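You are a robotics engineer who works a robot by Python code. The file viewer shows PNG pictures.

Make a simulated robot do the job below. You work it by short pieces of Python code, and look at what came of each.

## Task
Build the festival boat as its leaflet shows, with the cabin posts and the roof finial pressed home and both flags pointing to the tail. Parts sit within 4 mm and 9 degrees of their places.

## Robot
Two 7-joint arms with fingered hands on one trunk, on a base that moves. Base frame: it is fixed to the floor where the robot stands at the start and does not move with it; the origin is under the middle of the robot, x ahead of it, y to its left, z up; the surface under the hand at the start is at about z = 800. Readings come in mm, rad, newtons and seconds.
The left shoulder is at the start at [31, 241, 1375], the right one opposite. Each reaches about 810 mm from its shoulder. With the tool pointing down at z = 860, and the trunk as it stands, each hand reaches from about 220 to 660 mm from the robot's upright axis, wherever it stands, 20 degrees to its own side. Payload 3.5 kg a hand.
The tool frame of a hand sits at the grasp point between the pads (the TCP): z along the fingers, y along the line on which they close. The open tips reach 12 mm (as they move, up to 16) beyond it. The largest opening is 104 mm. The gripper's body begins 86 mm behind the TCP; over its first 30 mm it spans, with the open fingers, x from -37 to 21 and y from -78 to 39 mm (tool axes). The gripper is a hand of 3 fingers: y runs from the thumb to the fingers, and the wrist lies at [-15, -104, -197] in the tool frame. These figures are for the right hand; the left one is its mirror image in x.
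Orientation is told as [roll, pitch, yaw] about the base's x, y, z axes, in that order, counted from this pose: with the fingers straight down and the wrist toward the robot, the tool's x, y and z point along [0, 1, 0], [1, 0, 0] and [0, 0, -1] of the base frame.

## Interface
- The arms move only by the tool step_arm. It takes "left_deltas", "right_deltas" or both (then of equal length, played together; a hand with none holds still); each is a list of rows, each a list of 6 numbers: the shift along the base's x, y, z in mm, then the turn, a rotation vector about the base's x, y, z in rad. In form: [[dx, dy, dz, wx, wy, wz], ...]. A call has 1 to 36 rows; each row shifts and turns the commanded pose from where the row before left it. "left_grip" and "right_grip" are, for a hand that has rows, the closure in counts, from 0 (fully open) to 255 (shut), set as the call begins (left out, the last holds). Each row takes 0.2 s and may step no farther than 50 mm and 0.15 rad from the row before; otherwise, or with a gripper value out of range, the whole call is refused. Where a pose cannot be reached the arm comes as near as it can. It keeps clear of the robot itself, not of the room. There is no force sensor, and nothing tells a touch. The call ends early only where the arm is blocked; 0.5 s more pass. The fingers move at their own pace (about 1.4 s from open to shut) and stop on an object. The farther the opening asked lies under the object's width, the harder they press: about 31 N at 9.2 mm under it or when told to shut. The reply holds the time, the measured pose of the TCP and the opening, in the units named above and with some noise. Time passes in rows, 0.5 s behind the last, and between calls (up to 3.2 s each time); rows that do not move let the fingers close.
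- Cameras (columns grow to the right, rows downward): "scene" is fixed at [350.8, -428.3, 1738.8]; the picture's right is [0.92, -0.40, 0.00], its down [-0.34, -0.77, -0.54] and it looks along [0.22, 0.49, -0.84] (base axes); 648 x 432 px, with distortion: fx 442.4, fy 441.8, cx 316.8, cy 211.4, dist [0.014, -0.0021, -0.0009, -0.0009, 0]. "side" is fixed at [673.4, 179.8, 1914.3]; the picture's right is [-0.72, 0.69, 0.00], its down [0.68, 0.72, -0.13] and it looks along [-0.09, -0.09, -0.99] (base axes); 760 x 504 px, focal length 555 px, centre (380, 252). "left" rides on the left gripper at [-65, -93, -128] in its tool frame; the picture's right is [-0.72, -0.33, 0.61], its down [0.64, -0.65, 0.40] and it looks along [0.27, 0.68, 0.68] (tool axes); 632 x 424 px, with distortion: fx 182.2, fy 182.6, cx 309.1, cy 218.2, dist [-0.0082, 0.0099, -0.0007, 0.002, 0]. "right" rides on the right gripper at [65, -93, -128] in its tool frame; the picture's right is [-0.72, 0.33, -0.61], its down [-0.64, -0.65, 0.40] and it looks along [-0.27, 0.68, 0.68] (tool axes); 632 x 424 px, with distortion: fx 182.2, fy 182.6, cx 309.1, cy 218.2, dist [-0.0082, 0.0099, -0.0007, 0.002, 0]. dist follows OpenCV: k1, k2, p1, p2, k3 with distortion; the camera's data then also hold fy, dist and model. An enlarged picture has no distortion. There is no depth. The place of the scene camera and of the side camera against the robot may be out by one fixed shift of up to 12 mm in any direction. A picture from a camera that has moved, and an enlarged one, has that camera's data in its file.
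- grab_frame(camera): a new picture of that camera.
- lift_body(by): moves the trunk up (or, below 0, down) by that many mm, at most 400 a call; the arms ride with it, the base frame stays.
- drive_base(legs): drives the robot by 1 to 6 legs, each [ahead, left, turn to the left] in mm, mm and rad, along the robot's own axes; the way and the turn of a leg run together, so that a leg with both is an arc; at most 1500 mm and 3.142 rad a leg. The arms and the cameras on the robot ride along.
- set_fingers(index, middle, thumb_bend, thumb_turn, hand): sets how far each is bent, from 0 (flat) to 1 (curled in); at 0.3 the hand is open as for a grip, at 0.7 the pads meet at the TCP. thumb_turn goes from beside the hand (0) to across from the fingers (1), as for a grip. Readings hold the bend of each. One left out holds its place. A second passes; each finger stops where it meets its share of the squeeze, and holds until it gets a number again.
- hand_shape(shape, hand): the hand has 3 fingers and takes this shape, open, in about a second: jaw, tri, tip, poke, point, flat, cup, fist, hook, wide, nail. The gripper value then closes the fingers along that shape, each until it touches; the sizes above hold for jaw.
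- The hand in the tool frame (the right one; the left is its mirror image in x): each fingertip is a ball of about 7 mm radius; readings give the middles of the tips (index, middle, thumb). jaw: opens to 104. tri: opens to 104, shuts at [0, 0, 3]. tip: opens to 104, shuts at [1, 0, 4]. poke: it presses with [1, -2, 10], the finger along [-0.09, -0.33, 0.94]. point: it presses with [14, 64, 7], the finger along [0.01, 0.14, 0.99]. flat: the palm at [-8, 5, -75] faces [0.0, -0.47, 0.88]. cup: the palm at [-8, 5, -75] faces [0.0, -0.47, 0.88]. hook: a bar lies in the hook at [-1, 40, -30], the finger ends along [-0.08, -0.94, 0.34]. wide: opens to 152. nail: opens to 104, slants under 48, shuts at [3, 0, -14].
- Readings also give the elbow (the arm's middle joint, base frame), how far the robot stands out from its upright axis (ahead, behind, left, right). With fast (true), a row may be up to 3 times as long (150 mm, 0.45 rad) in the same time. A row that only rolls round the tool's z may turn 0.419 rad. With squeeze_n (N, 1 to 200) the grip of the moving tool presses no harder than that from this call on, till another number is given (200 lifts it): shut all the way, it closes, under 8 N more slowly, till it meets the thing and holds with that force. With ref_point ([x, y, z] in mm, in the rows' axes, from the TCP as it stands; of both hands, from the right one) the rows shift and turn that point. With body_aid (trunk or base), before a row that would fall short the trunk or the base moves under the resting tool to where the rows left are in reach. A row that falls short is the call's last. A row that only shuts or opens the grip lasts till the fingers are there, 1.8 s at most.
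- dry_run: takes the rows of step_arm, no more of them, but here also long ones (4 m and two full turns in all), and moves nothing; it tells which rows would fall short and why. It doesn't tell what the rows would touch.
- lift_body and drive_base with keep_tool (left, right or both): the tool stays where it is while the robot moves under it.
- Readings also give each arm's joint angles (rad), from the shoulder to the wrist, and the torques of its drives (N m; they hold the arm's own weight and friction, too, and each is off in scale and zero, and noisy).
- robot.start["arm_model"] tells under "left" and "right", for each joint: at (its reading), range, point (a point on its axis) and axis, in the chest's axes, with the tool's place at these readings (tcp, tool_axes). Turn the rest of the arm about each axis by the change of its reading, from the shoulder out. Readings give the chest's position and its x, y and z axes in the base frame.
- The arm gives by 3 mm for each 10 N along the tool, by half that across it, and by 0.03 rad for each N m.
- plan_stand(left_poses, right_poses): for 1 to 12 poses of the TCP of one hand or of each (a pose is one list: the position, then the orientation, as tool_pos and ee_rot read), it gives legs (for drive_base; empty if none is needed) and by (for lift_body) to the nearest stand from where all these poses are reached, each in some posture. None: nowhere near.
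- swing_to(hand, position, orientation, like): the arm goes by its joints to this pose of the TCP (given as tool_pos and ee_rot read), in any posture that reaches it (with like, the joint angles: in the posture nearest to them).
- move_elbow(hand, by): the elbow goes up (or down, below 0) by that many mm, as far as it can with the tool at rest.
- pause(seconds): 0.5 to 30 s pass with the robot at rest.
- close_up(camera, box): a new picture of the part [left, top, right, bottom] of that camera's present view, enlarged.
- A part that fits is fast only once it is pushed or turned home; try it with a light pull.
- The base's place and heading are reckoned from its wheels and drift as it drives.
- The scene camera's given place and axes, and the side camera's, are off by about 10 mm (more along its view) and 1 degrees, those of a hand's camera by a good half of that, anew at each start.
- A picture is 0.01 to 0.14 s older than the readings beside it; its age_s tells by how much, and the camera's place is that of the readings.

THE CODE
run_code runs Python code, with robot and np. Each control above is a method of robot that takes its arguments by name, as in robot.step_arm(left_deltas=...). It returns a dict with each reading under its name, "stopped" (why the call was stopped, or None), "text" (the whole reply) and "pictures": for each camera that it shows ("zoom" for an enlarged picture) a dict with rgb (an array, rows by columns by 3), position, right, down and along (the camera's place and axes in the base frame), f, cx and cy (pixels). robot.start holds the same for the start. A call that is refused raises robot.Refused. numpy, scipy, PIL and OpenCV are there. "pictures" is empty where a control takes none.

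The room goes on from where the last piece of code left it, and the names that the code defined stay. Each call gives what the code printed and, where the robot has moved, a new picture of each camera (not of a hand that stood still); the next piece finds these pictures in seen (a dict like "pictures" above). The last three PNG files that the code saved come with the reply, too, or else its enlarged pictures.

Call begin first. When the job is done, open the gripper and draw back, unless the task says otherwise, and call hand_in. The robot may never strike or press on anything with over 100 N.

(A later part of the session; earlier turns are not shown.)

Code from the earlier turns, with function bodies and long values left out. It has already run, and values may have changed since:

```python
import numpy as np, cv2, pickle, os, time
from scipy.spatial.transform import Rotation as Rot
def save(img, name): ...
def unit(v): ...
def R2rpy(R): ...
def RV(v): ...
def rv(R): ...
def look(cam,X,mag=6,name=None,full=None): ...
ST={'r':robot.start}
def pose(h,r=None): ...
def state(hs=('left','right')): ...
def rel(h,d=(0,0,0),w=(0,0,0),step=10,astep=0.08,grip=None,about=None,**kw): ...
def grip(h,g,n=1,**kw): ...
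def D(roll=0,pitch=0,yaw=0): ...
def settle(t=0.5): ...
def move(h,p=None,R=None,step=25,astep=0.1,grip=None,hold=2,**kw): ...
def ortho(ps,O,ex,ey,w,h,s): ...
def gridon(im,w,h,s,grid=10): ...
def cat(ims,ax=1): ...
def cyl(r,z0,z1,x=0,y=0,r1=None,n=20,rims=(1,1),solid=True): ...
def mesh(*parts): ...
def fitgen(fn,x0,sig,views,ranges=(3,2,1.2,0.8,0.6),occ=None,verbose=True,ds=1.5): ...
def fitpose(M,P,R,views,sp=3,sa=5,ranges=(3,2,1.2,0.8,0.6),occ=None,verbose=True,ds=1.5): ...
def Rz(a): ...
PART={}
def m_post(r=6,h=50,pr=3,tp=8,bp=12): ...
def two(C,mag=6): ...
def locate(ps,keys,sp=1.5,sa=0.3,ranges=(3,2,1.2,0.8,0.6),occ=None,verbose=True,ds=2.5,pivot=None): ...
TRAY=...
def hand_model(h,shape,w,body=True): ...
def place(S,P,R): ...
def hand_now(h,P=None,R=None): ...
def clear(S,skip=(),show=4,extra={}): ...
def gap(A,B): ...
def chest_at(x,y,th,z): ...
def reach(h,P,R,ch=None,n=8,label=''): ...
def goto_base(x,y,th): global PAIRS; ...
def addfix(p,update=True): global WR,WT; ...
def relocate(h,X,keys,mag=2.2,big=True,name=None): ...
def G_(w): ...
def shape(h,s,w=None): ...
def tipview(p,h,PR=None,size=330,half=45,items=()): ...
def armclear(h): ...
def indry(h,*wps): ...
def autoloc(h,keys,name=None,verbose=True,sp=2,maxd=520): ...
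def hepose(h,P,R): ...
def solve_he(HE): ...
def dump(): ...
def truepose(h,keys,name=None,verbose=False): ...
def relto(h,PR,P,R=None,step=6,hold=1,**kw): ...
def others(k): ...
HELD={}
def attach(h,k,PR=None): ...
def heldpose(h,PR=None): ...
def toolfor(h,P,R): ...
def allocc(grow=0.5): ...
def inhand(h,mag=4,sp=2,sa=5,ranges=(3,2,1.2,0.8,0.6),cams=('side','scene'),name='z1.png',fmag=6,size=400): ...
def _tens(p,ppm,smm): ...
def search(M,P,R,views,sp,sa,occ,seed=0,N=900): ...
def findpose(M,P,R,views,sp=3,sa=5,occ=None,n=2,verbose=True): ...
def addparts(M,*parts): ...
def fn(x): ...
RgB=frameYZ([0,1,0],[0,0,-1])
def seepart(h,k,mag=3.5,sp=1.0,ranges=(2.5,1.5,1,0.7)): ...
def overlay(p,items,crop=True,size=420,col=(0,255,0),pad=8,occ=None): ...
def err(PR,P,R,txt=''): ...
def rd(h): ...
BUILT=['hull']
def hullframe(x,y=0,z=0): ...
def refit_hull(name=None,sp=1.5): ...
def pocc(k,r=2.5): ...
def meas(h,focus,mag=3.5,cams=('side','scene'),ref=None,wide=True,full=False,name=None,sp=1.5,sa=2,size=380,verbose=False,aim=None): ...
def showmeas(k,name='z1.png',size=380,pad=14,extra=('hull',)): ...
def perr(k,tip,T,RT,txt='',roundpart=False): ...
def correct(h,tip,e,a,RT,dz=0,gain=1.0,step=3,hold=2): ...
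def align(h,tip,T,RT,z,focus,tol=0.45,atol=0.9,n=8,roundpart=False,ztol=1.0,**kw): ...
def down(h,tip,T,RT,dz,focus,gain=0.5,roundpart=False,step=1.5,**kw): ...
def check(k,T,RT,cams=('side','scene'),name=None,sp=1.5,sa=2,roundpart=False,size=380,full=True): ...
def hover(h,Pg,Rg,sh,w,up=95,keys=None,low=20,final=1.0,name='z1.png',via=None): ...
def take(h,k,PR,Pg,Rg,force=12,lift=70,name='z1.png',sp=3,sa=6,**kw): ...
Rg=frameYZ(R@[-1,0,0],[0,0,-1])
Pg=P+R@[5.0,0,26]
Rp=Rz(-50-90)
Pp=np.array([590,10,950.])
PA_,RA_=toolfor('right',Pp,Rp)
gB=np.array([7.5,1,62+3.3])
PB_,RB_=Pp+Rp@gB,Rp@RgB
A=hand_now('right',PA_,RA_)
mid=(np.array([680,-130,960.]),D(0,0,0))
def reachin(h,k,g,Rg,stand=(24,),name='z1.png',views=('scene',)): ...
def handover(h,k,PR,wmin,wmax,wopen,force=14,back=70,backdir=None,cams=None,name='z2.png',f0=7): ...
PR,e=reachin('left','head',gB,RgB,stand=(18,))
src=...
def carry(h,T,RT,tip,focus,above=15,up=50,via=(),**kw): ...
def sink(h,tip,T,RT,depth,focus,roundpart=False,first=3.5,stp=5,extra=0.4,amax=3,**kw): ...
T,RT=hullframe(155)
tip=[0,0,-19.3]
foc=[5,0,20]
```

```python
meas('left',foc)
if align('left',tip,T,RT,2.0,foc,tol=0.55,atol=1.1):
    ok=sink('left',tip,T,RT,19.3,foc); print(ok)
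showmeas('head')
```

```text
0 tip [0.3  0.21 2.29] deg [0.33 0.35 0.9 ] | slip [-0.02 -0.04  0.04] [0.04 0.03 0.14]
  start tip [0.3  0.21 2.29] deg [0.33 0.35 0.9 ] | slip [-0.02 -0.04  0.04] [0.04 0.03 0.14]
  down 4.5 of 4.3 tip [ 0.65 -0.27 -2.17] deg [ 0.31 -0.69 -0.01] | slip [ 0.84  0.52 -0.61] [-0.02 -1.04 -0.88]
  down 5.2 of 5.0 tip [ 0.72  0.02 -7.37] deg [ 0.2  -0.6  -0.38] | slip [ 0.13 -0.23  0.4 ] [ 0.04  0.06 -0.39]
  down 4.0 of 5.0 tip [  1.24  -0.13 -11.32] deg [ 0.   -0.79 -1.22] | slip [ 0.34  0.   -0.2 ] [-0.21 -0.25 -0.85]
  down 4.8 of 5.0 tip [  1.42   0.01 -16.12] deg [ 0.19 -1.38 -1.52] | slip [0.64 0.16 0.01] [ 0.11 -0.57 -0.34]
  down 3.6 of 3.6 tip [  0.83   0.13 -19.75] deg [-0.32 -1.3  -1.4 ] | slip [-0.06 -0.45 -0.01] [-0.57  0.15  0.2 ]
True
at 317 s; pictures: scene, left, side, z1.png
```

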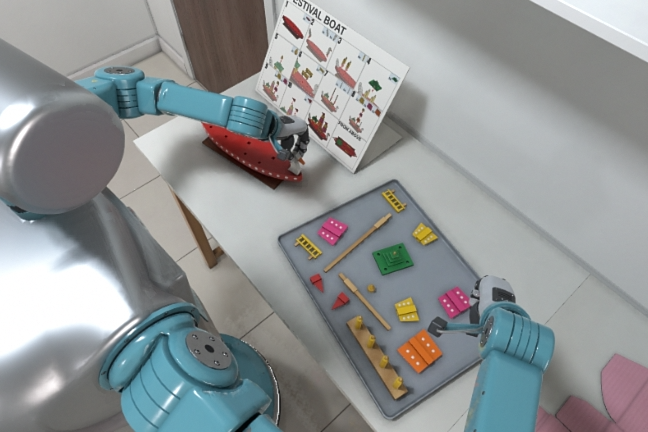

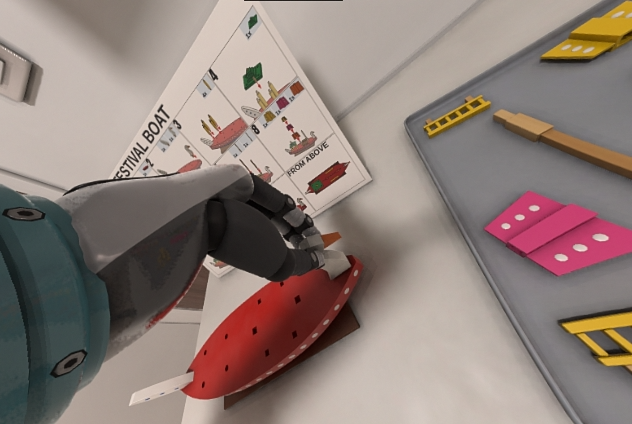

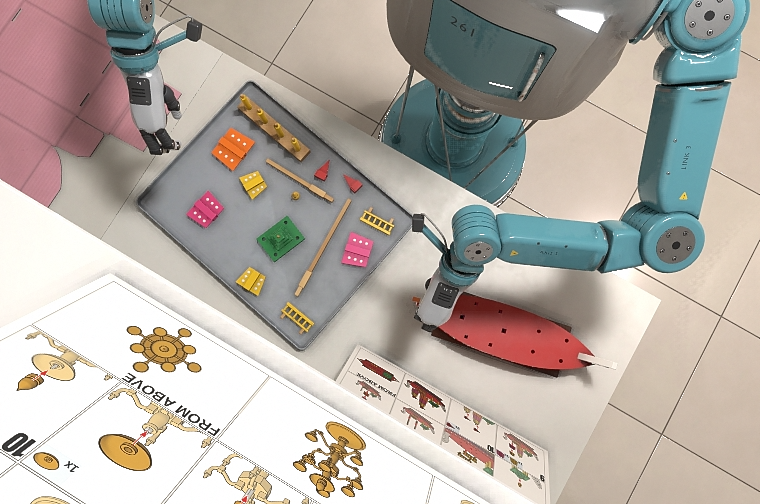

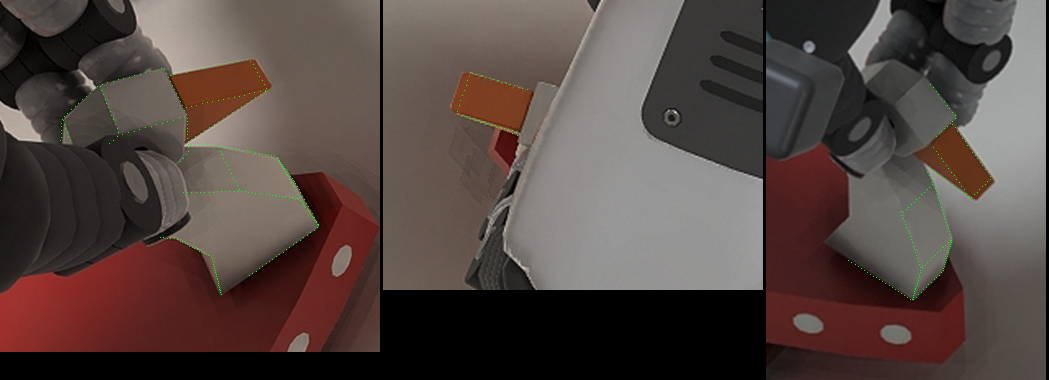

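```python
grip('left',G_(34)); HELD.pop('left'); rel('left',[0,0,25],step=6); rel('left',[-30,30,50],step=15); settle()
refit_hull(sp=2); T,RT=hullframe(155); check('head',T,RT,cams=('side','scene','left'),name='z1.png'); BUILT.append('head'); dump()
MP=m_post(6,50,3,8,12)
for i in range(4): PART['post%d'%i]=[MP,PART['post%d'%i][1]*[1,1,0]+[0,0,822.1],np.eye(3)]
HOLES=[(-113,20),(-113,-20),(-58,20),(-58,-20)]
for j,xy in enumerate(HOLES):
    ex={'n%d'%i:[MP,hullframe(*HOLES[i])[0],np.eye(3)] for i in range(j)}; T=hullframe(*xy)[0]
    print(xy,[(y,round(clear(place(hand_model('left','tri',24),T+[0,0,44],D(0,0,y)),show=0,extra=ex)[0][1])) for y in range(-60,91,15)])
for st in [(130,-70,-5,1236),(140,-100,-10,1236)]:
    ch=chest_at(*st); print(st)
    for y in(-40,-10): reach('left',PART['post0'][1]+[0,0,44],D(0,0,y),ch,label='post0 %d'%y,n=5)
    reach('left',PART['roof'][1]+[0,0,20],D(0,0,-5),ch,label='roof',n=5)
    for y in(-20,28,70): reach('left',hullframe(-113,20,44)[0],D(0,0,y),ch,label='hole %d'%y,n=5)
```

```text
hull moved [ 0.01 -0.03  0.  ] deg -0.03
  fit side 287/401, scene 280/448, left 249/421
  moved [-0.01  0.06  0.07 -0.07 -0.05  0.19] sd [0.08 0.11 0.24 0.18 0.17 0.35]
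  head origin tip [ 0.9  -0.01  0.05] deg [-0.08 -0.06 -0.84] | slip
(-113, 20) [(-60, 25), (-45, 24), (-30, 25), (-15, 27), (0, 30), (15, 33), (30, 33), (45, 33), (60, 32), (75, 28), (90, 24)]
(-113, -20) [(-60, 23), (-45, 17), (-30, 10), (-15, 2), (0, -3), (15, -4), (30, 0), (45, -4), (60, -2), (75, 4), (90, 12)]
(-58, 20) [(-60, 14), (-45, 16), (-30, 21), (-15, 27), (0, 30), (15, 33), (30, 33), (45, 29), (60, 22), (75, 14), (90, 9)]
(-58, -20) [(-60, 14), (-45, 16), (-30, 10), (-15, 2), (0, -3), (15, -4), (30, 0), (45, -4), (60, -2), (75, 4), (90, 9)]
(130, -70, -5, 1236)
post0 -40 left marg 0.08 [ 1.13 -0.32 -1.48  1.03  0.51 -1.06  0.87] elbow [ 432.   25. 1092.] n 1
post0 -10 left NO
roof left marg 0.61 [ 1.03  0.2  -1.3   1.28  0.36 -1.18  1.16] elbow [ 453.  180. 1060.] n 2
hole -20 left marg 0.70 [-0.45  0.75  0.87  1.75  1.34 -1.29 -0.73] elbow [ 132.  396. 1049.] n 3
hole 28 left marg 0.43 [ 0.73  1.92 -1.45  2.08  0.37 -0.52  1.71] elbow [ 189.  463. 1298.] n 3
hole 70 left marg 0.38 [ 0.65  1.76 -1.22  2.13  0.65 -1.19  2.14] elbow [ 225.  469. 1264.] n 4
(140, -100, -10, 1236)
post0 -40 left marg 0.31 [ 1.1  -0.09 -1.46  1.36  0.45 -1.2   0.98] elbow [ 474.   32. 1074.] n 1
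post0 -10 left marg 0.15 [ 1.11 -0.25 -1.51  1.21  0.34 -1.49  1.48] elbow [ 456.  -13. 1082.] n 1
roof left marg 0.84 [ 1.17  0.46 -1.57  1.52  0.47 -1.16  1.42] elbow [ 499.  194. 1098.] n 3
hole -20 left marg 0.62 [-0.51  0.67  1.09  1.65  1.37 -1.39 -0.89] elbow [ 158.  354. 1045.] n 3
hole 28 left marg 0.50 [ 0.89  2.05 -1.71  2.01  0.26 -0.36  1.77] elbow [ 202.  421. 1312.] n 3
hole 70 left marg 0.41 [ 0.79  1.93 -1.5   2.1   0.61 -1.    2.18] elbow [ 240.  427. 1296.] n 4
at 322 s; pictures: scene, left, side, z1.png
```

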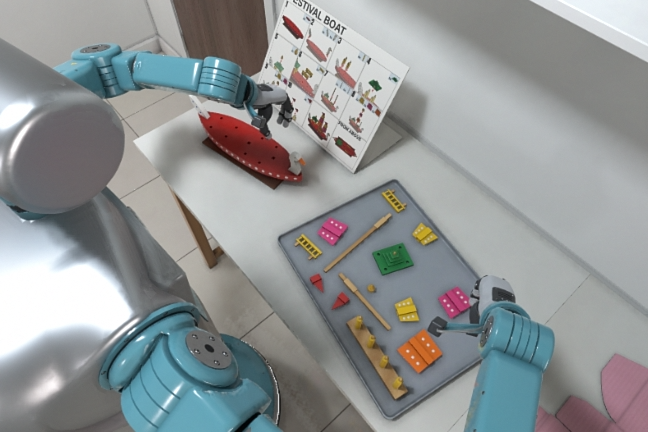

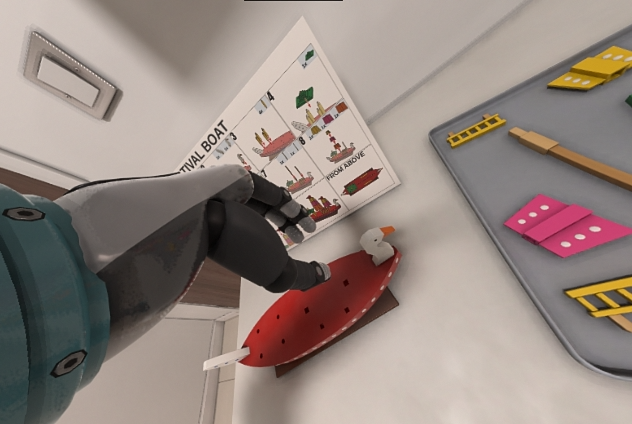

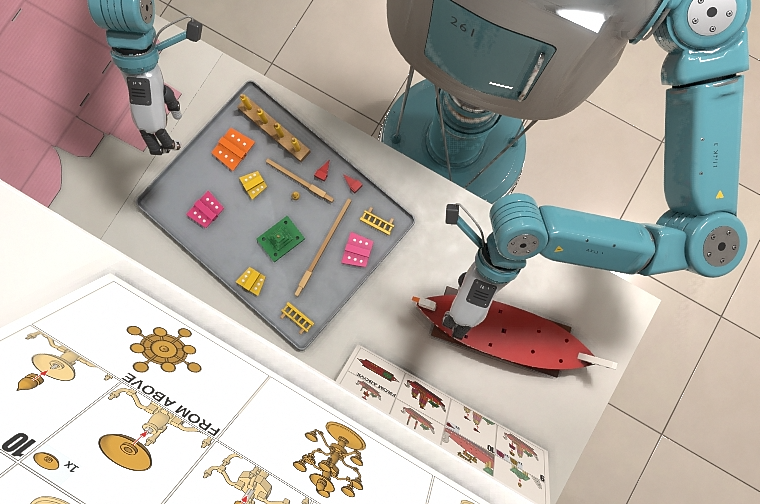

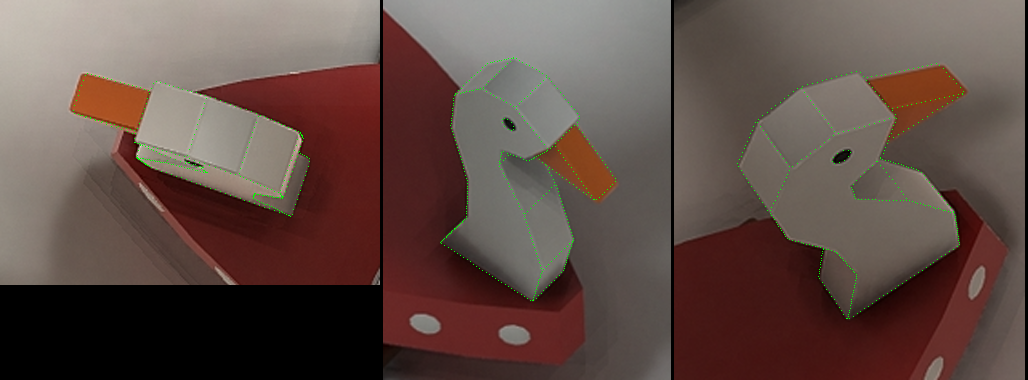

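```python
move('left',[500,260,1020],D(0,0,15)); move('right',[620,-330,1020],D(0,0,20))
goto_base(145,-115,-12); state()
relocate('left',[680,-120,810],TRAY,mag=2.0,name='z1.png')
p=autoloc('right',TRAY); 
if p is not None: addfix(p)
```

```text
move off by [-2.36  0.98 -0.12] deg 0.2
base [ 148.13 -118.87  -10.82]
left [ 635.01  -30.39 1019.78] rpy [ -0.11  -0.11 -16.44] w 32.4 tri q [ 1.19  0.86 -1.09  2.24  0.8  -1.56  1.1 ] tips [[-9.3, 23.8, 3.3], [8.4, 24.3, 3.5], [0.1, -25.1, 2.8]]
right [ 431.76 -598.15 1019.58] rpy [  0.06  -0.11 -11.22] w 34.2 tri q [ 0.72  1.93 -0.88  2.32  1.15 -0.68  0.8 ] tips [[8.3, 24.9, 3.9], [-9.5, 24.7, 3.6], [-0.1, -26.6, 3.3]]
base [147.1, -120.3, -0.196] chest [182.3, -126.9, 1236.4] trunk [-331.0, 424.0]
  coarse (np.float64(0.5), np.float64(0.0), np.float64(6.0))
  fit left 1440/2425
  cam corr [ 1.1  -0.07  0.11 -0.08  0.02 -0.14] sd [0.38 0.46 0.28 0.07 0.07 0.03]
  drift yaw -0.23 shift at hands [ 2.3  -1.32  0.48] n 1 last res [ 0.    0.   -0.06]
  fit right 502/945
  cam corr [-1.88  2.12  0.37 -0.02  0.11  0.01] sd [0.54 0.6  0.79 0.1  0.09 0.06]
  drift yaw -0.35 shift at hands [0.22 0.12 0.5 ] n 2 last res [ 0.48 -0.84 -0.19]
at 328 s; pictures: scene, right, left, side, z1.png
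```

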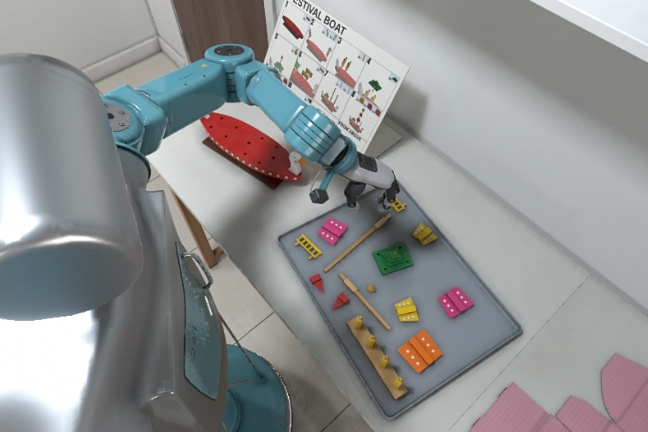

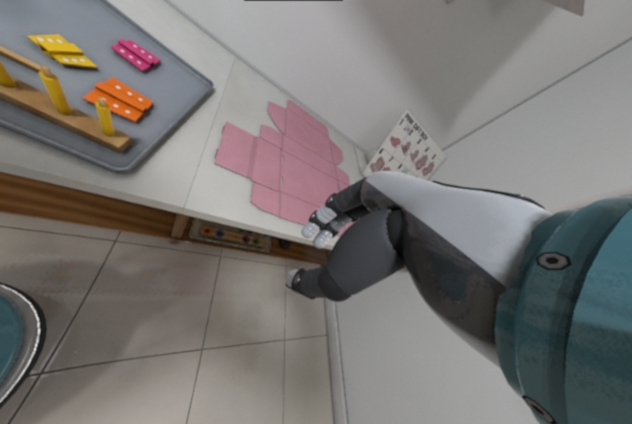

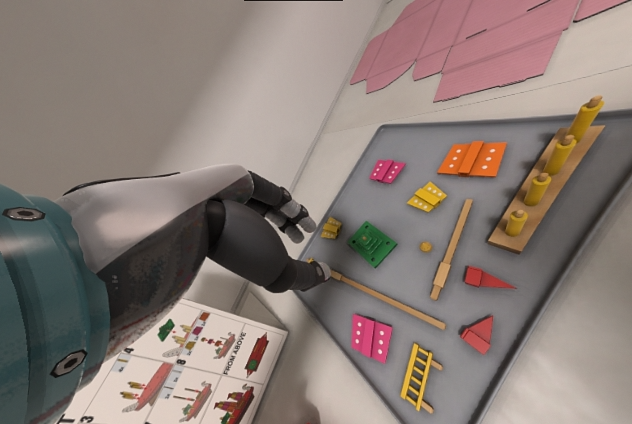

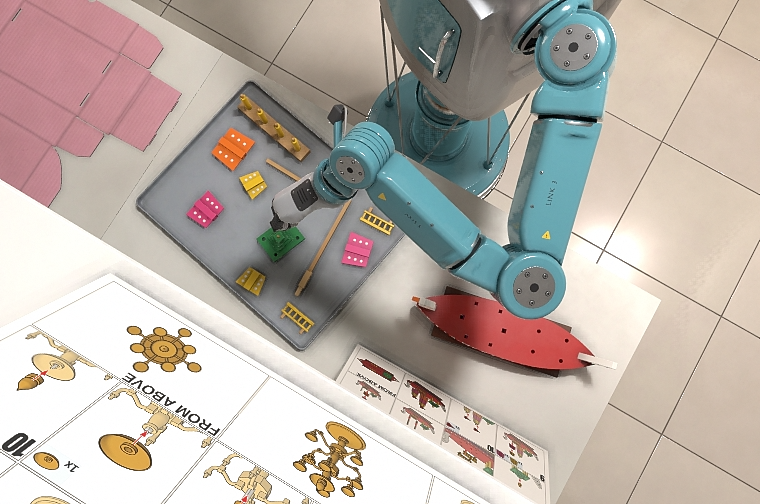

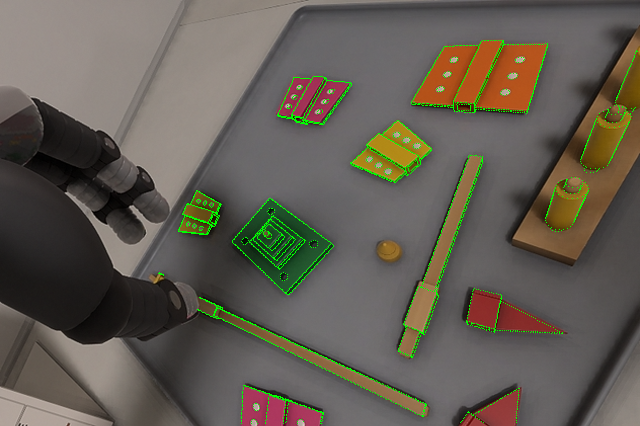

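```python
s=open('tb14.py').read().replace("print('  located-read',P-P0);","addfix(p);"); open('tb14.py','w').write(s); exec(s)
s=open('tb11.py').read().replace("PAIRS=[]\ndef base","PAIRS=globals().get('PAIRS',[])\ndef base").replace("    print('  drift","    if len(PAIRS)<4: print('  drift"); open('tb11.py','w').write(s); exec(s)
k='post3'; Rg=D(0,0,-20); Pg=PART[k][1]+[0,0,43.3]-Rg[:,1]*0.8
PR=hover('left',Pg,Rg,'tri',28,up=90,low=28)
```

```text
clear post3 8.8, post2 16.8, rack 32.3, mastS 48.4
  arm left head 136, hullbody 199 q [ 1.12  0.33 -1.35  2.13  0.47 -1.78  1.36] marg 0.23
  drift yaw -0.29 shift at hands [0.15 0.07 0.52] n 3 last res [ 0.51  0.07 -0.48]
    err [ -0.53   0.64 -28.62] deg [ 0.04 -0.42  0.17]
    err [-0.34  0.57 -1.67] deg [ 0.   -0.01  0.24]
  arm left head 115, post3 162 q [ 0.99  0.35 -1.48  1.98  0.28 -1.56  1.38] marg 0.45
at 336 s; pictures: scene, left, side, z1.png
```

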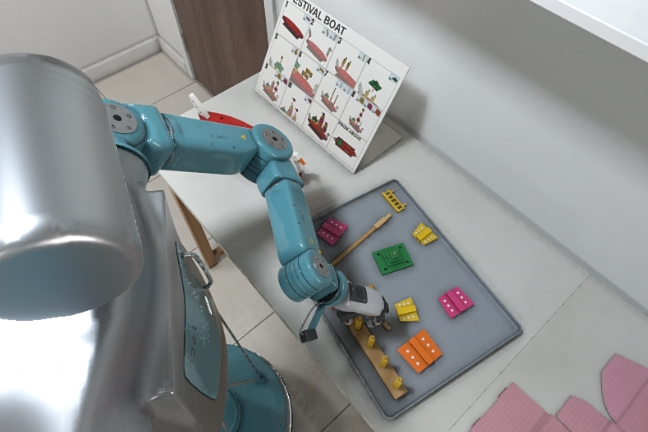

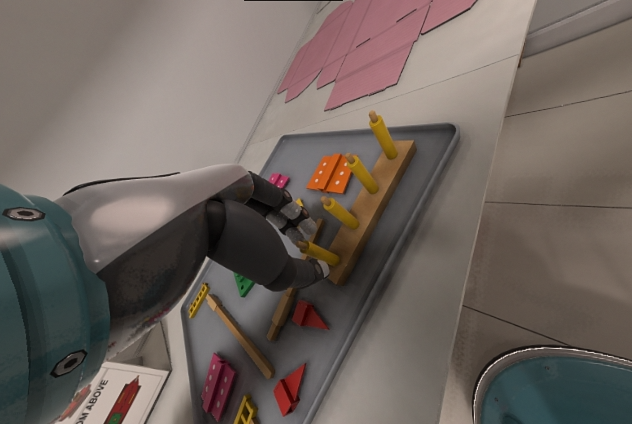

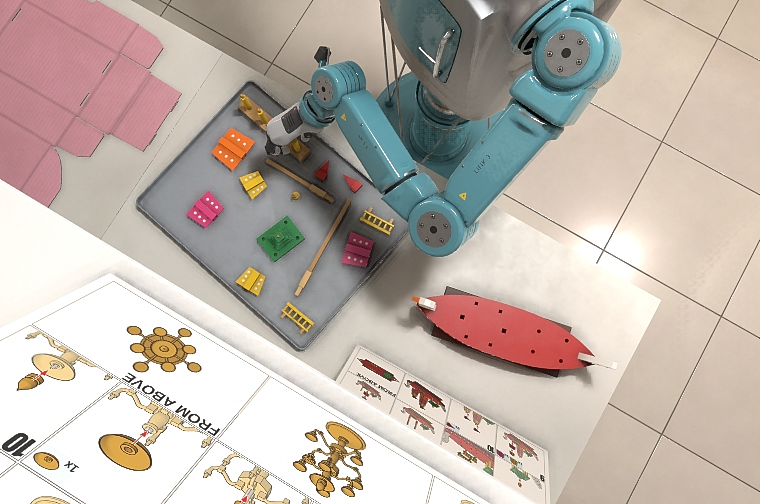

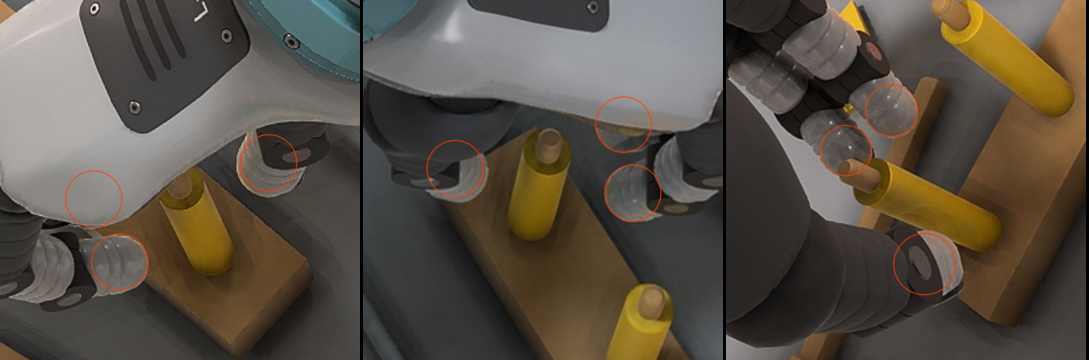

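```python
relto('left',PR,Pg); grip('left',255,n=3,squeeze_n=8); rd('left'); attach('left',k,(Pg,Rg)); TRAY.remove(k)
rel('left',[0,0,8],step=2); settle(); rd('left')
inhand('left',sp=2,sa=(3,3,.1),name='z1.png')
P_,R_=PART['post2'][1:]; print('next post', fitpose(MP,P_,R_,two(P_+[0,0,30]),2,(2,2,.01),occ=allocc())[0]-P_)
```

```text
left w 3.6 [[-9.4, 9.4, 3.6], [8.8, 8.5, 3.6], [-0.1, -9.1, 3.0]]
  left w 3.6 [[-9.4, 9.4, 3.6], [8.8, 8.5, 3.6], [-0.1, -9.1, 3.0]]
  search 0.53 [1.64 0.17 0.38 0.25 4.19 0.  ]
  fit left 74/105, side 20/31, scene 45/68
  moved [ 0.01  0.01  0.03 -0.    0.01  0.03] sd [0.25 0.15 0.48 0.38 0.54 1.98]
  in hand [-0.38  0.23 41.93] change [-0.38 -0.57 -1.37] [ 3.43 -0.91 -0.  ] tool-read [ 0.65  0.3  -0.54]
  fit scene 115/127
  moved [-0.14 -0.18 -0.02 -0.31  0.37  0.  ] sd [0.5  0.45 1.91 0.56 0.61 0.01]
next post [-0.3  -0.31 -0.02]
at 340 s; pictures: scene, left, side, z1.png
```

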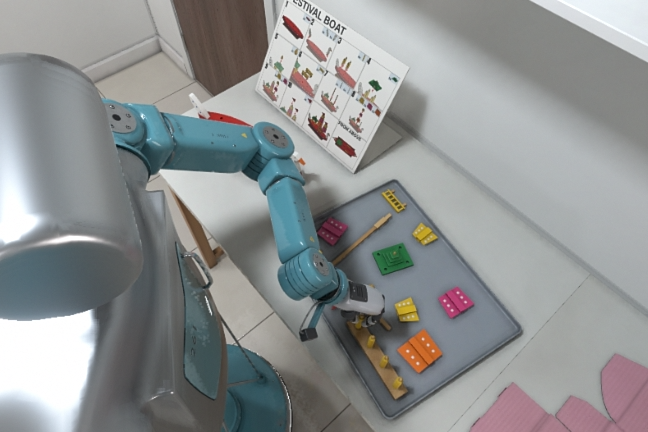

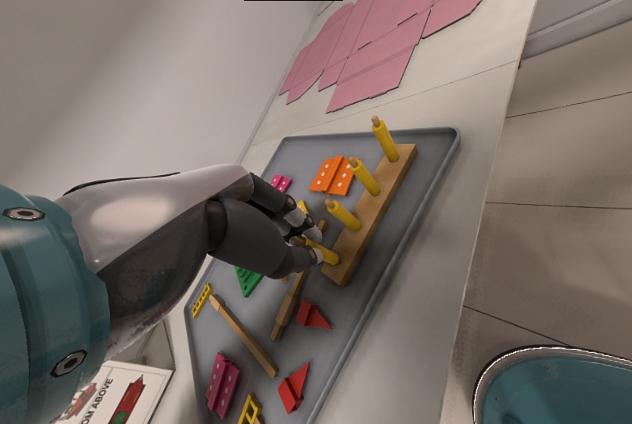

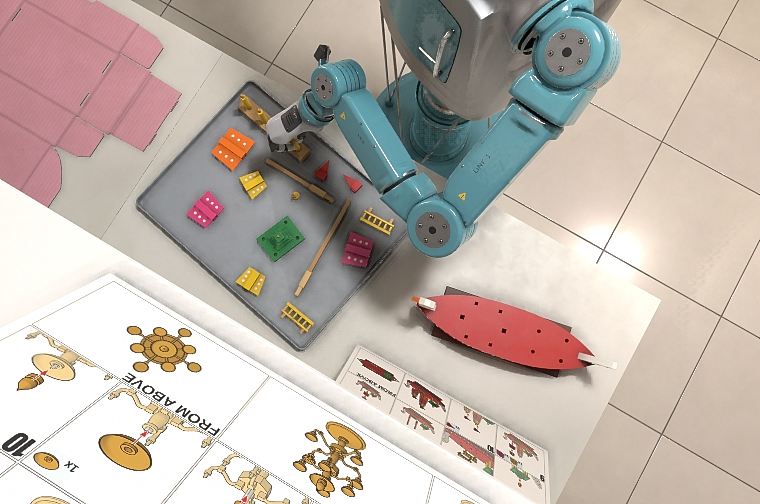

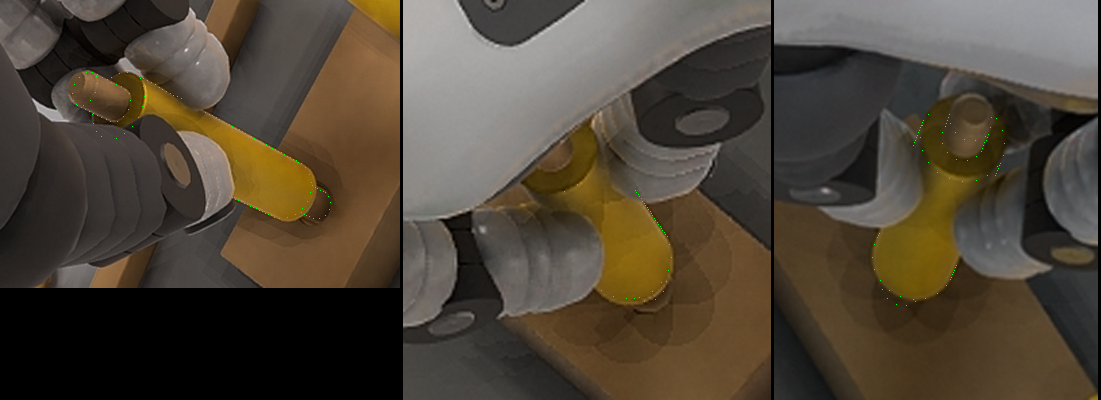

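```python
rel('left',[0,0,14],step=2); rel('left',[0,0,90],step=12); grip('left',255,n=3,squeeze_n=16); settle(2); rd('left')
Rr=D(35,0,20); Pr=np.array([570,-420,960.])
if indry('right',(Pr,Rr)): move('right',Pr,Rr)
inhand('left',sp=2,sa=(4,4,.1),cams=('scene','side','right'),name='z2.png')
M,P,R=PART[k]; v=look('right',P+R@[0,0,15],6); locate([v],[k],sp=1,sa=0.1,occ=allocc())
u=unit(np.cross(v['position']-P,R[:,2])); im=ortho(v,P+R[:,2]*60+u*20,-u,-R[:,2],40,80,7)
save(gridon(im,40,80,7,5),'z1.png')
```

```text
left w 2.9 [[-8.4, 7.6, 4.2], [8.9, 8.7, 4.4], [-0.6, -7.8, 3.3]]
  search 0.35 [ 1.2   0.44 -1.8  -4.03  2.26 -0.03]
  fit left 44/99, scene 49/90, side 13/56, right 76/115
  moved [-0.    0.02 -0.02  0.02 -0.01 -0.02] sd [0.13 0.21 0.31 0.46 0.37 1.97]
  in hand [-2.22  0.03 43.05] change [-1.84 -0.2   1.12] [ 0.33 -5.22  0.16] tool-read [ 1.15 -0.24 -0.84]
  fit right 54/85
  cam corr [-0.01 -0.01 -0.   -0.   -0.    0.  ] sd [0.53 0.88 0.65 0.09 0.1  0.09]
at 349 s; pictures: scene, right, left, side, z2.png, z1.png
```

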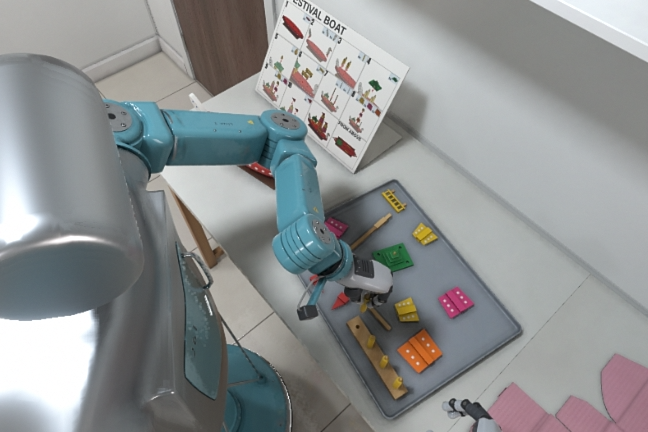

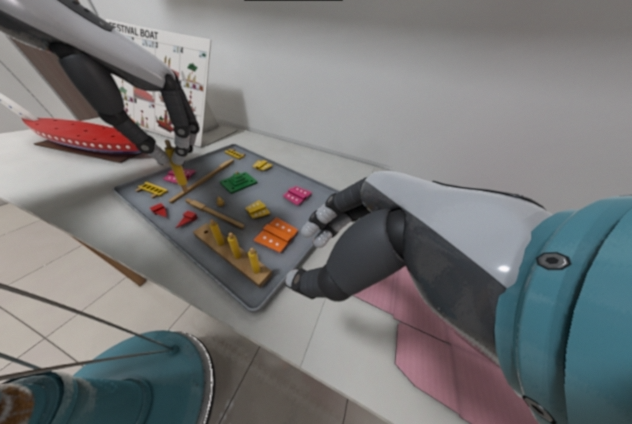

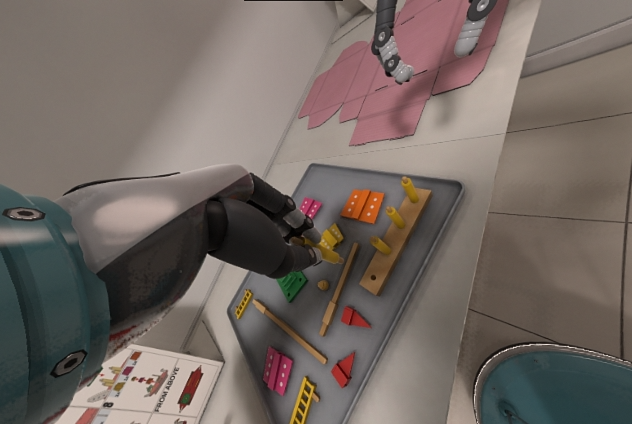

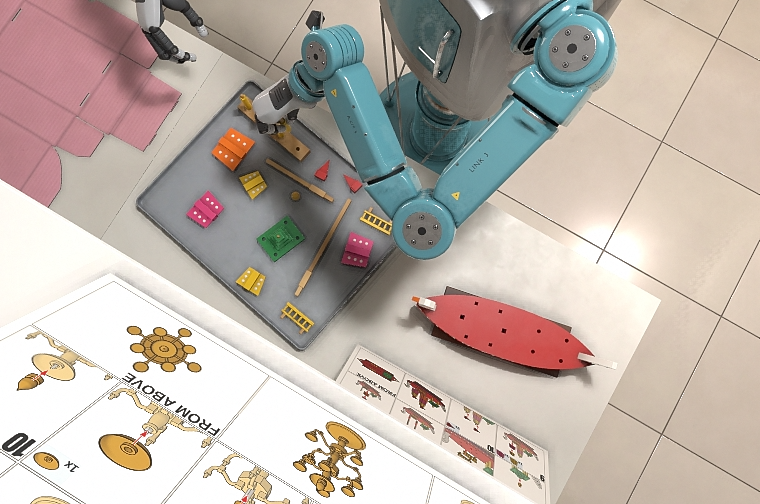

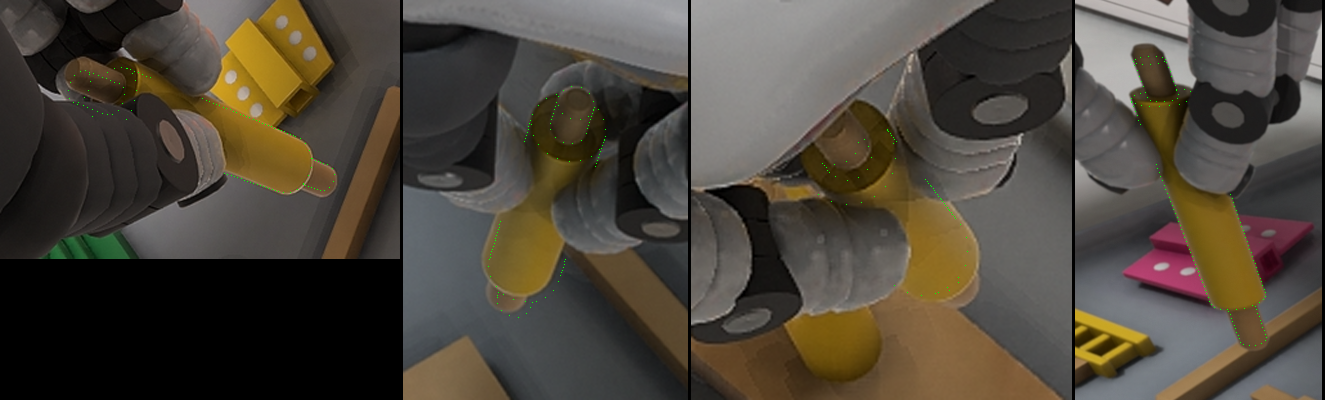

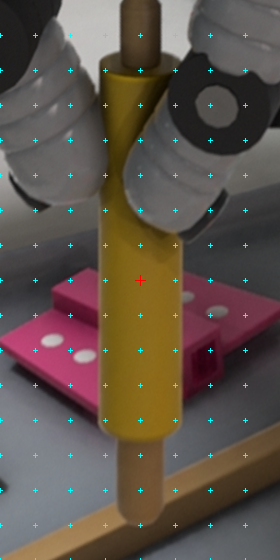

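```python
s=open('tb15.py').read().replace("def allocc(grow=0.5)","def allocc(grow=-0.8)"); open('tb15.py','w').write(s); exec(s)
def m_post2(h=50,tp=8,bp=14,br=3.15): return mesh(cyl(6,0,h,n=16),cyl(3,h,h+tp-1,n=10,rims=(1,0)),cyl(3,h+tp-1,h+tp,r1=2.1,n=10,rims=(0,1)),cyl(br,-bp+1.2,0,n=10,rims=(0,1)),cyl(br-1.1,-bp,-bp+1.2,r1=br,n=10,rims=(1,0)))
MP=m_post2()
for i in range(4): PART['post%d'%i][0]=MP
inhand('left',sp=2,sa=(7,7,.1),cams=('scene','side','right'),name='z2.png')
M,P,R=PART[k]; oc=allocc(); vs=[look('right',P+R@[0,0,15],6),look('left',P+R@[0,0,15],5)]
for v in vs: locate([v],[k],sp=1,sa=0.1,occ=oc,verbose=False)
vs+=two(P)
def fn(x):
    M=m_post2(*x[6:]); return M,M[0]@(RV(np.radians(x[3:6]))@R).T+P+x[:3]
print(fitgen(fn,np.r_[np.zeros(6),50,8,14,3.15],[1,1,1,1,1,.01,1,1,1,.5],vs,(1.2,0.8,0.5),oc,ds=1))
print('axis in hand',HELD['left'][2][:,2])
```

```text
search 0.35 [ 1.06 -0.42 -0.31  0.41 -0.09 -0.02]
  fit left 46/95, scene 44/85, side 20/72, right 84/118
  moved [-0.    0.02 -0.02  0.01 -0.   -0.01] sd [0.14 0.24 0.31 0.53 0.41 1.94]
  in hand [-2.18 -0.04 43.03] change [ 0.04 -0.07 -0.02] [-0.01 -0.09  0.11] tool-read [ 1.18 -0.29 -0.83]
  fit right 130/177, left 64/146, side 31/115, scene 67/133
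(array([-0.03, -0.  ,  0.03,  0.  ,  0.06, -0.  , 49.97,  8.01, 13.98,  3.23]), array([0.17, 0.28, 0.34, 0.45, 0.31, 0.01, 0.48, 0.74, 0.61, 0.33]))
axis in hand [ 0.11  0.07 -0.99]
at 349 s; pictures: z2.png
```

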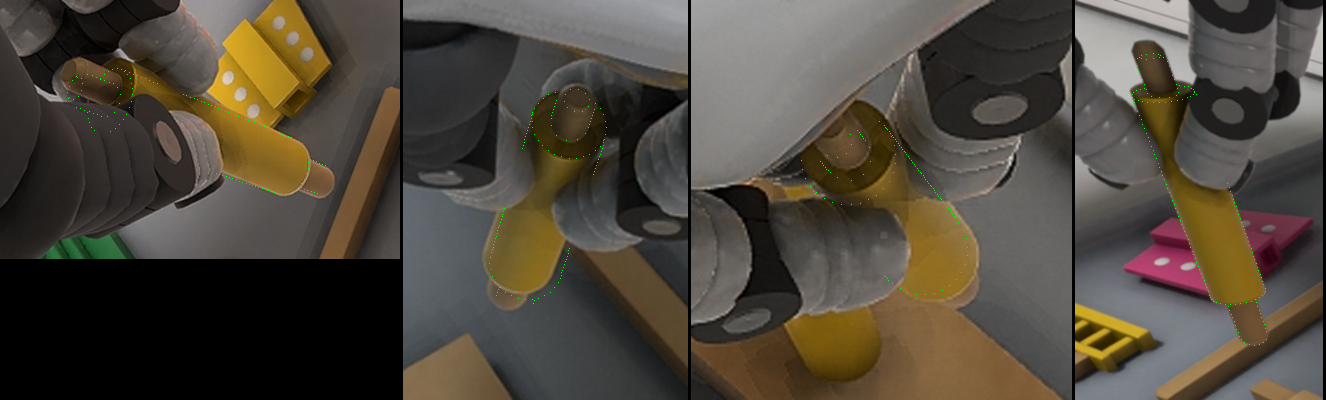

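```python
src=r'''
LW=[0.7]
def _lab(p):
    key=('lab',LW[0])
    if key not in p:
        f=(p['rgb']/255.).astype(np.float32); l=cv2.cvtColor(f,cv2.COLOR_RGB2Lab); l[...,0]*=LW[0]
        if LW[0]<0.6: l[...,1:]*=(65/(cv2.GaussianBlur(l[...,0],(0,0),1.0)/LW[0]+20))[...,None]
        p[key]=cv2.GaussianBlur(l,(0,0),0.8)
    return p[key]
'''
open('tb24.py','w').write(src); exec(src)
s=open('tb16.py').read().replace("key=('T',round(smm,2))","key=('T',round(smm,2),LW[0])"); open('tb16.py','w').write(s); exec(s)
LW[0]=0.25
P,R=PART[k][1:]; vs=[look('left',P+R@[0,0,20],5),look('right',P+R@[0,0,20],6)]+two(P+R@[0,0,20]); oc=allocc()
for sel in ([2,3],[0,2,3],[0,1,2,3]):
    P2,R2=findpose(MP,P,R,[vs[i] for i in sel],2,(5,5,.1),oc,n=3); print(sel,P2,R2[:,2])
save(cat([overlay(v,[[MP,P2,R2]],size=450,pad=12) for v in vs]),'z1.png')
```

```text
search 0.47 [-0.42  0.71  0.96  2.35 -0.19  0.01]
[2, 3] [ 551.47 -193.03  933.76] [0.09 0.04 1.  ]
  search 0.35 [-1.02 -0.28  1.78  0.36  1.03  0.05]
[0, 2, 3] [ 549.81 -194.78  934.81] [0.12 0.07 0.99]
  search 0.35 [-0.19 -0.3   0.6   0.97 -0.28  0.02]
[0, 1, 2, 3] [ 552.02 -194.6   933.37] [0.08 0.07 0.99]
at 349 s; pictures: z1.png
```

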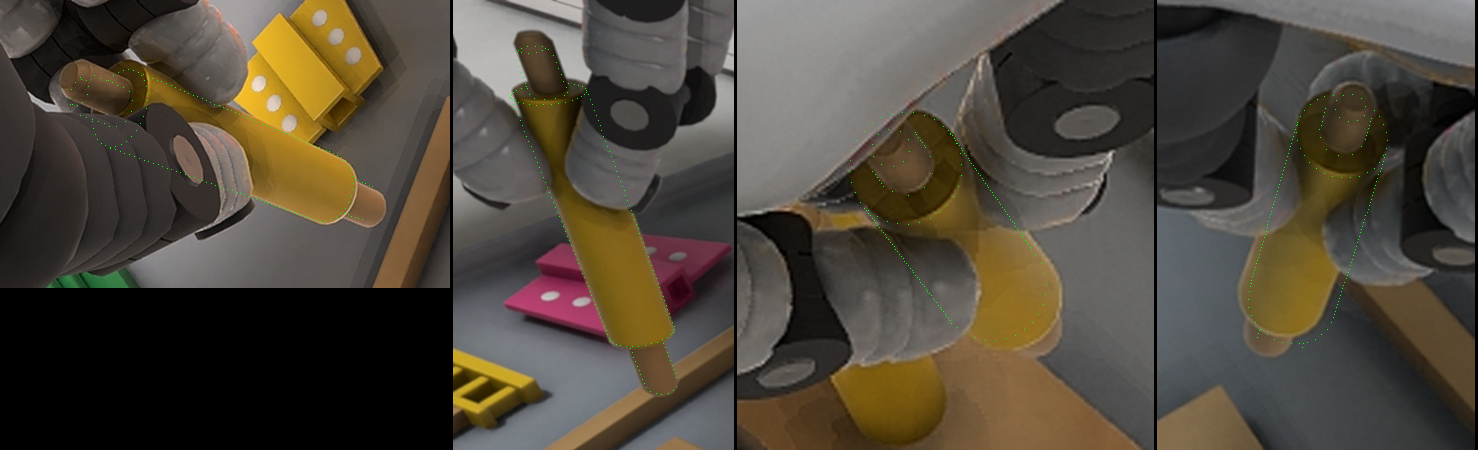

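```python
MP=m_post2(50,10,14,3.2)
for i in range(4): PART['post%d'%i][0]=MP
for i in range(3):
    kk='post%d'%i; P_,R_=PART[kk][1:]; PART[kk][1:]=fitpose(MP,P_,R_,two(P_+[0,0,30]),2,(2,2,.01),occ=allocc(),verbose=False); print(PART[kk][1],PART[kk][2][:,2])
src=r'''
def round_frame(h,yaw):
    "target axes for a round part so that the tool ends at about this yaw"
    r=D(0,0,yaw)@HELD[h][2]; a=rv(Rot.align_vectors([[0,0,1]],[r[:,2]])[0].as_matrix()); return RV(a)@r
'''
open('tb25.py','w').write(src); exec(src)
T=hullframe(-113,20)[0]; RT=round_frame('left',-30); tip=[0,0,-14]; foc=[0,0,15]
via=[([560,50,1000.],D(0,0,-20))]
if carry('left',T,RT,tip,foc,up=75,via=via): e,a=perr(k,tip,T,RT,roundpart=True)
```

```text
[ 565.2  -325.28  822.23] [0. 0. 1.]
[ 560.34 -280.62  822.11] [0.01 0.01 1.  ]
[ 556.25 -235.67  822.  ] [0. 0. 1.]
  tool [470.11 465.87 922.08] [  6.2   -3.77 -30.2 ]
  clear tail 29.9, hullbody 31.5, table 81.6, leaf 162.4
left hand would fall short: row 6, 7, 8, 9, 10, 11, 12, 13, 14, 15, 16, 17, 18, 19, 20 (row 6: joint 4 at its end (1 is at the shoulder); short by 11.0 mm and 0.0 rad; another posture of the arm reaches the last pose; with body_aid the robot looks for a place from which the rows are in reach)
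left fingertips at the last pose, as now bent (base frame): [[469.0, 456.0, 884.0], [478.0, 470.0, 886.0], [459.0, 471.0, 885.0]]
at 349 s; pictures: scene, side, 789_zoom.png, 790_zoom.png, 791_zoom.png
```

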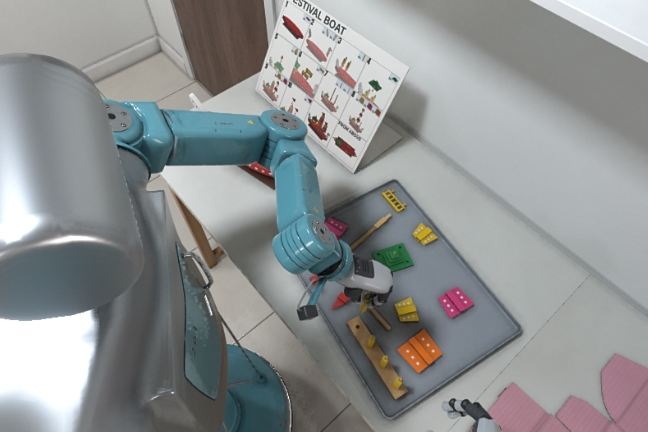

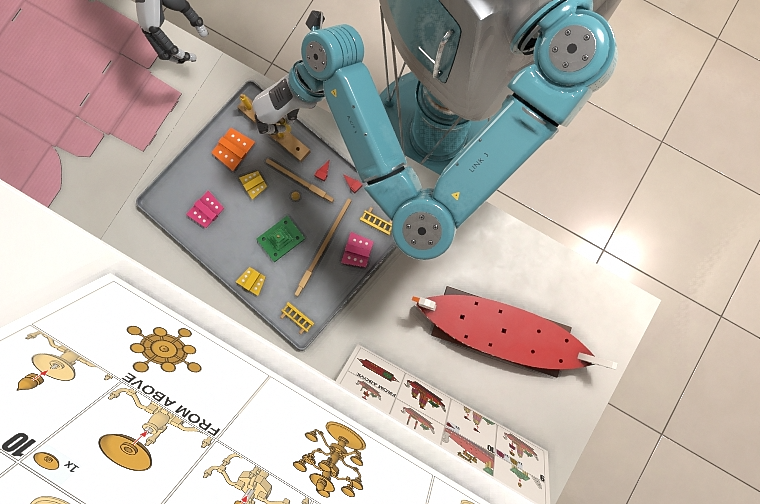

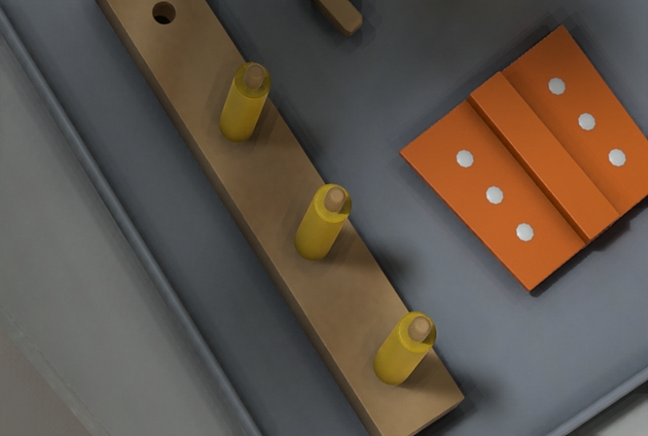

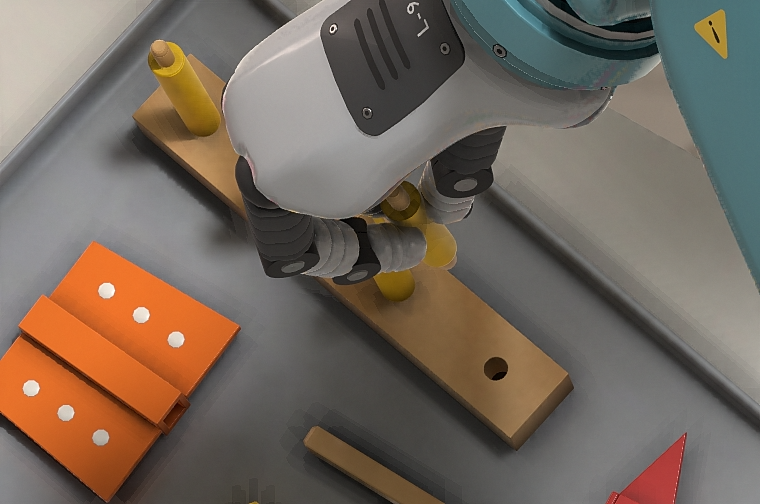

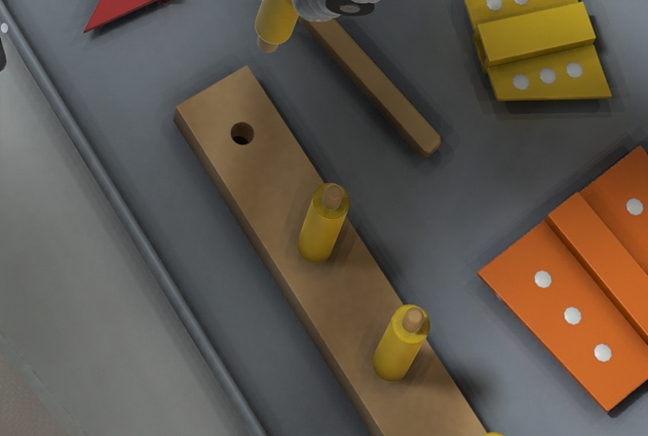

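```python
via=[([660,-60,1000.],D(0,0,-20)),([640,220,1010.],D(0,0,-15))]
if carry('left',T,RT,tip,foc,up=75,via=via): e,a=perr(k,tip,T,RT,roundpart=True)
```

```text
tool [470.11 465.87 922.08] [  6.2   -3.77 -30.2 ]
  clear tail 29.9, hullbody 31.5, table 81.6, leaf 162.4
move off by [0.8  2.69 0.03] deg 0.3
  arm left tail 165, hullbody 221 q [ 1.7   2.23 -1.98  1.6   2.29 -0.79 -1.42] marg 0.34
  fit left 58/174, left 245/604
  cam corr [-1.04 -0.67 -0.13 -0.06  0.06 -0.09] sd [0.37 0.36 0.46 0.08 0.08 0.05]
  search 0.54 [-1.14 -0.62  0.98  3.42 -0.99  2.59]
  fit left 107/160, side 6/10, scene 102/171
  moved [-0.01 -0.01  0.09  0.03 -0.02 -0.14] sd [0.14 0.14 0.37 0.32 0.43 3.87]
   tip [ 0.43  1.67 17.54] deg [ 3.91 -0.35  0.  ] | slip [-0.54  1.05  1.59] [ 3.86 -0.31  2.39]
at 360 s; pictures: scene, left, side, z2.png
```

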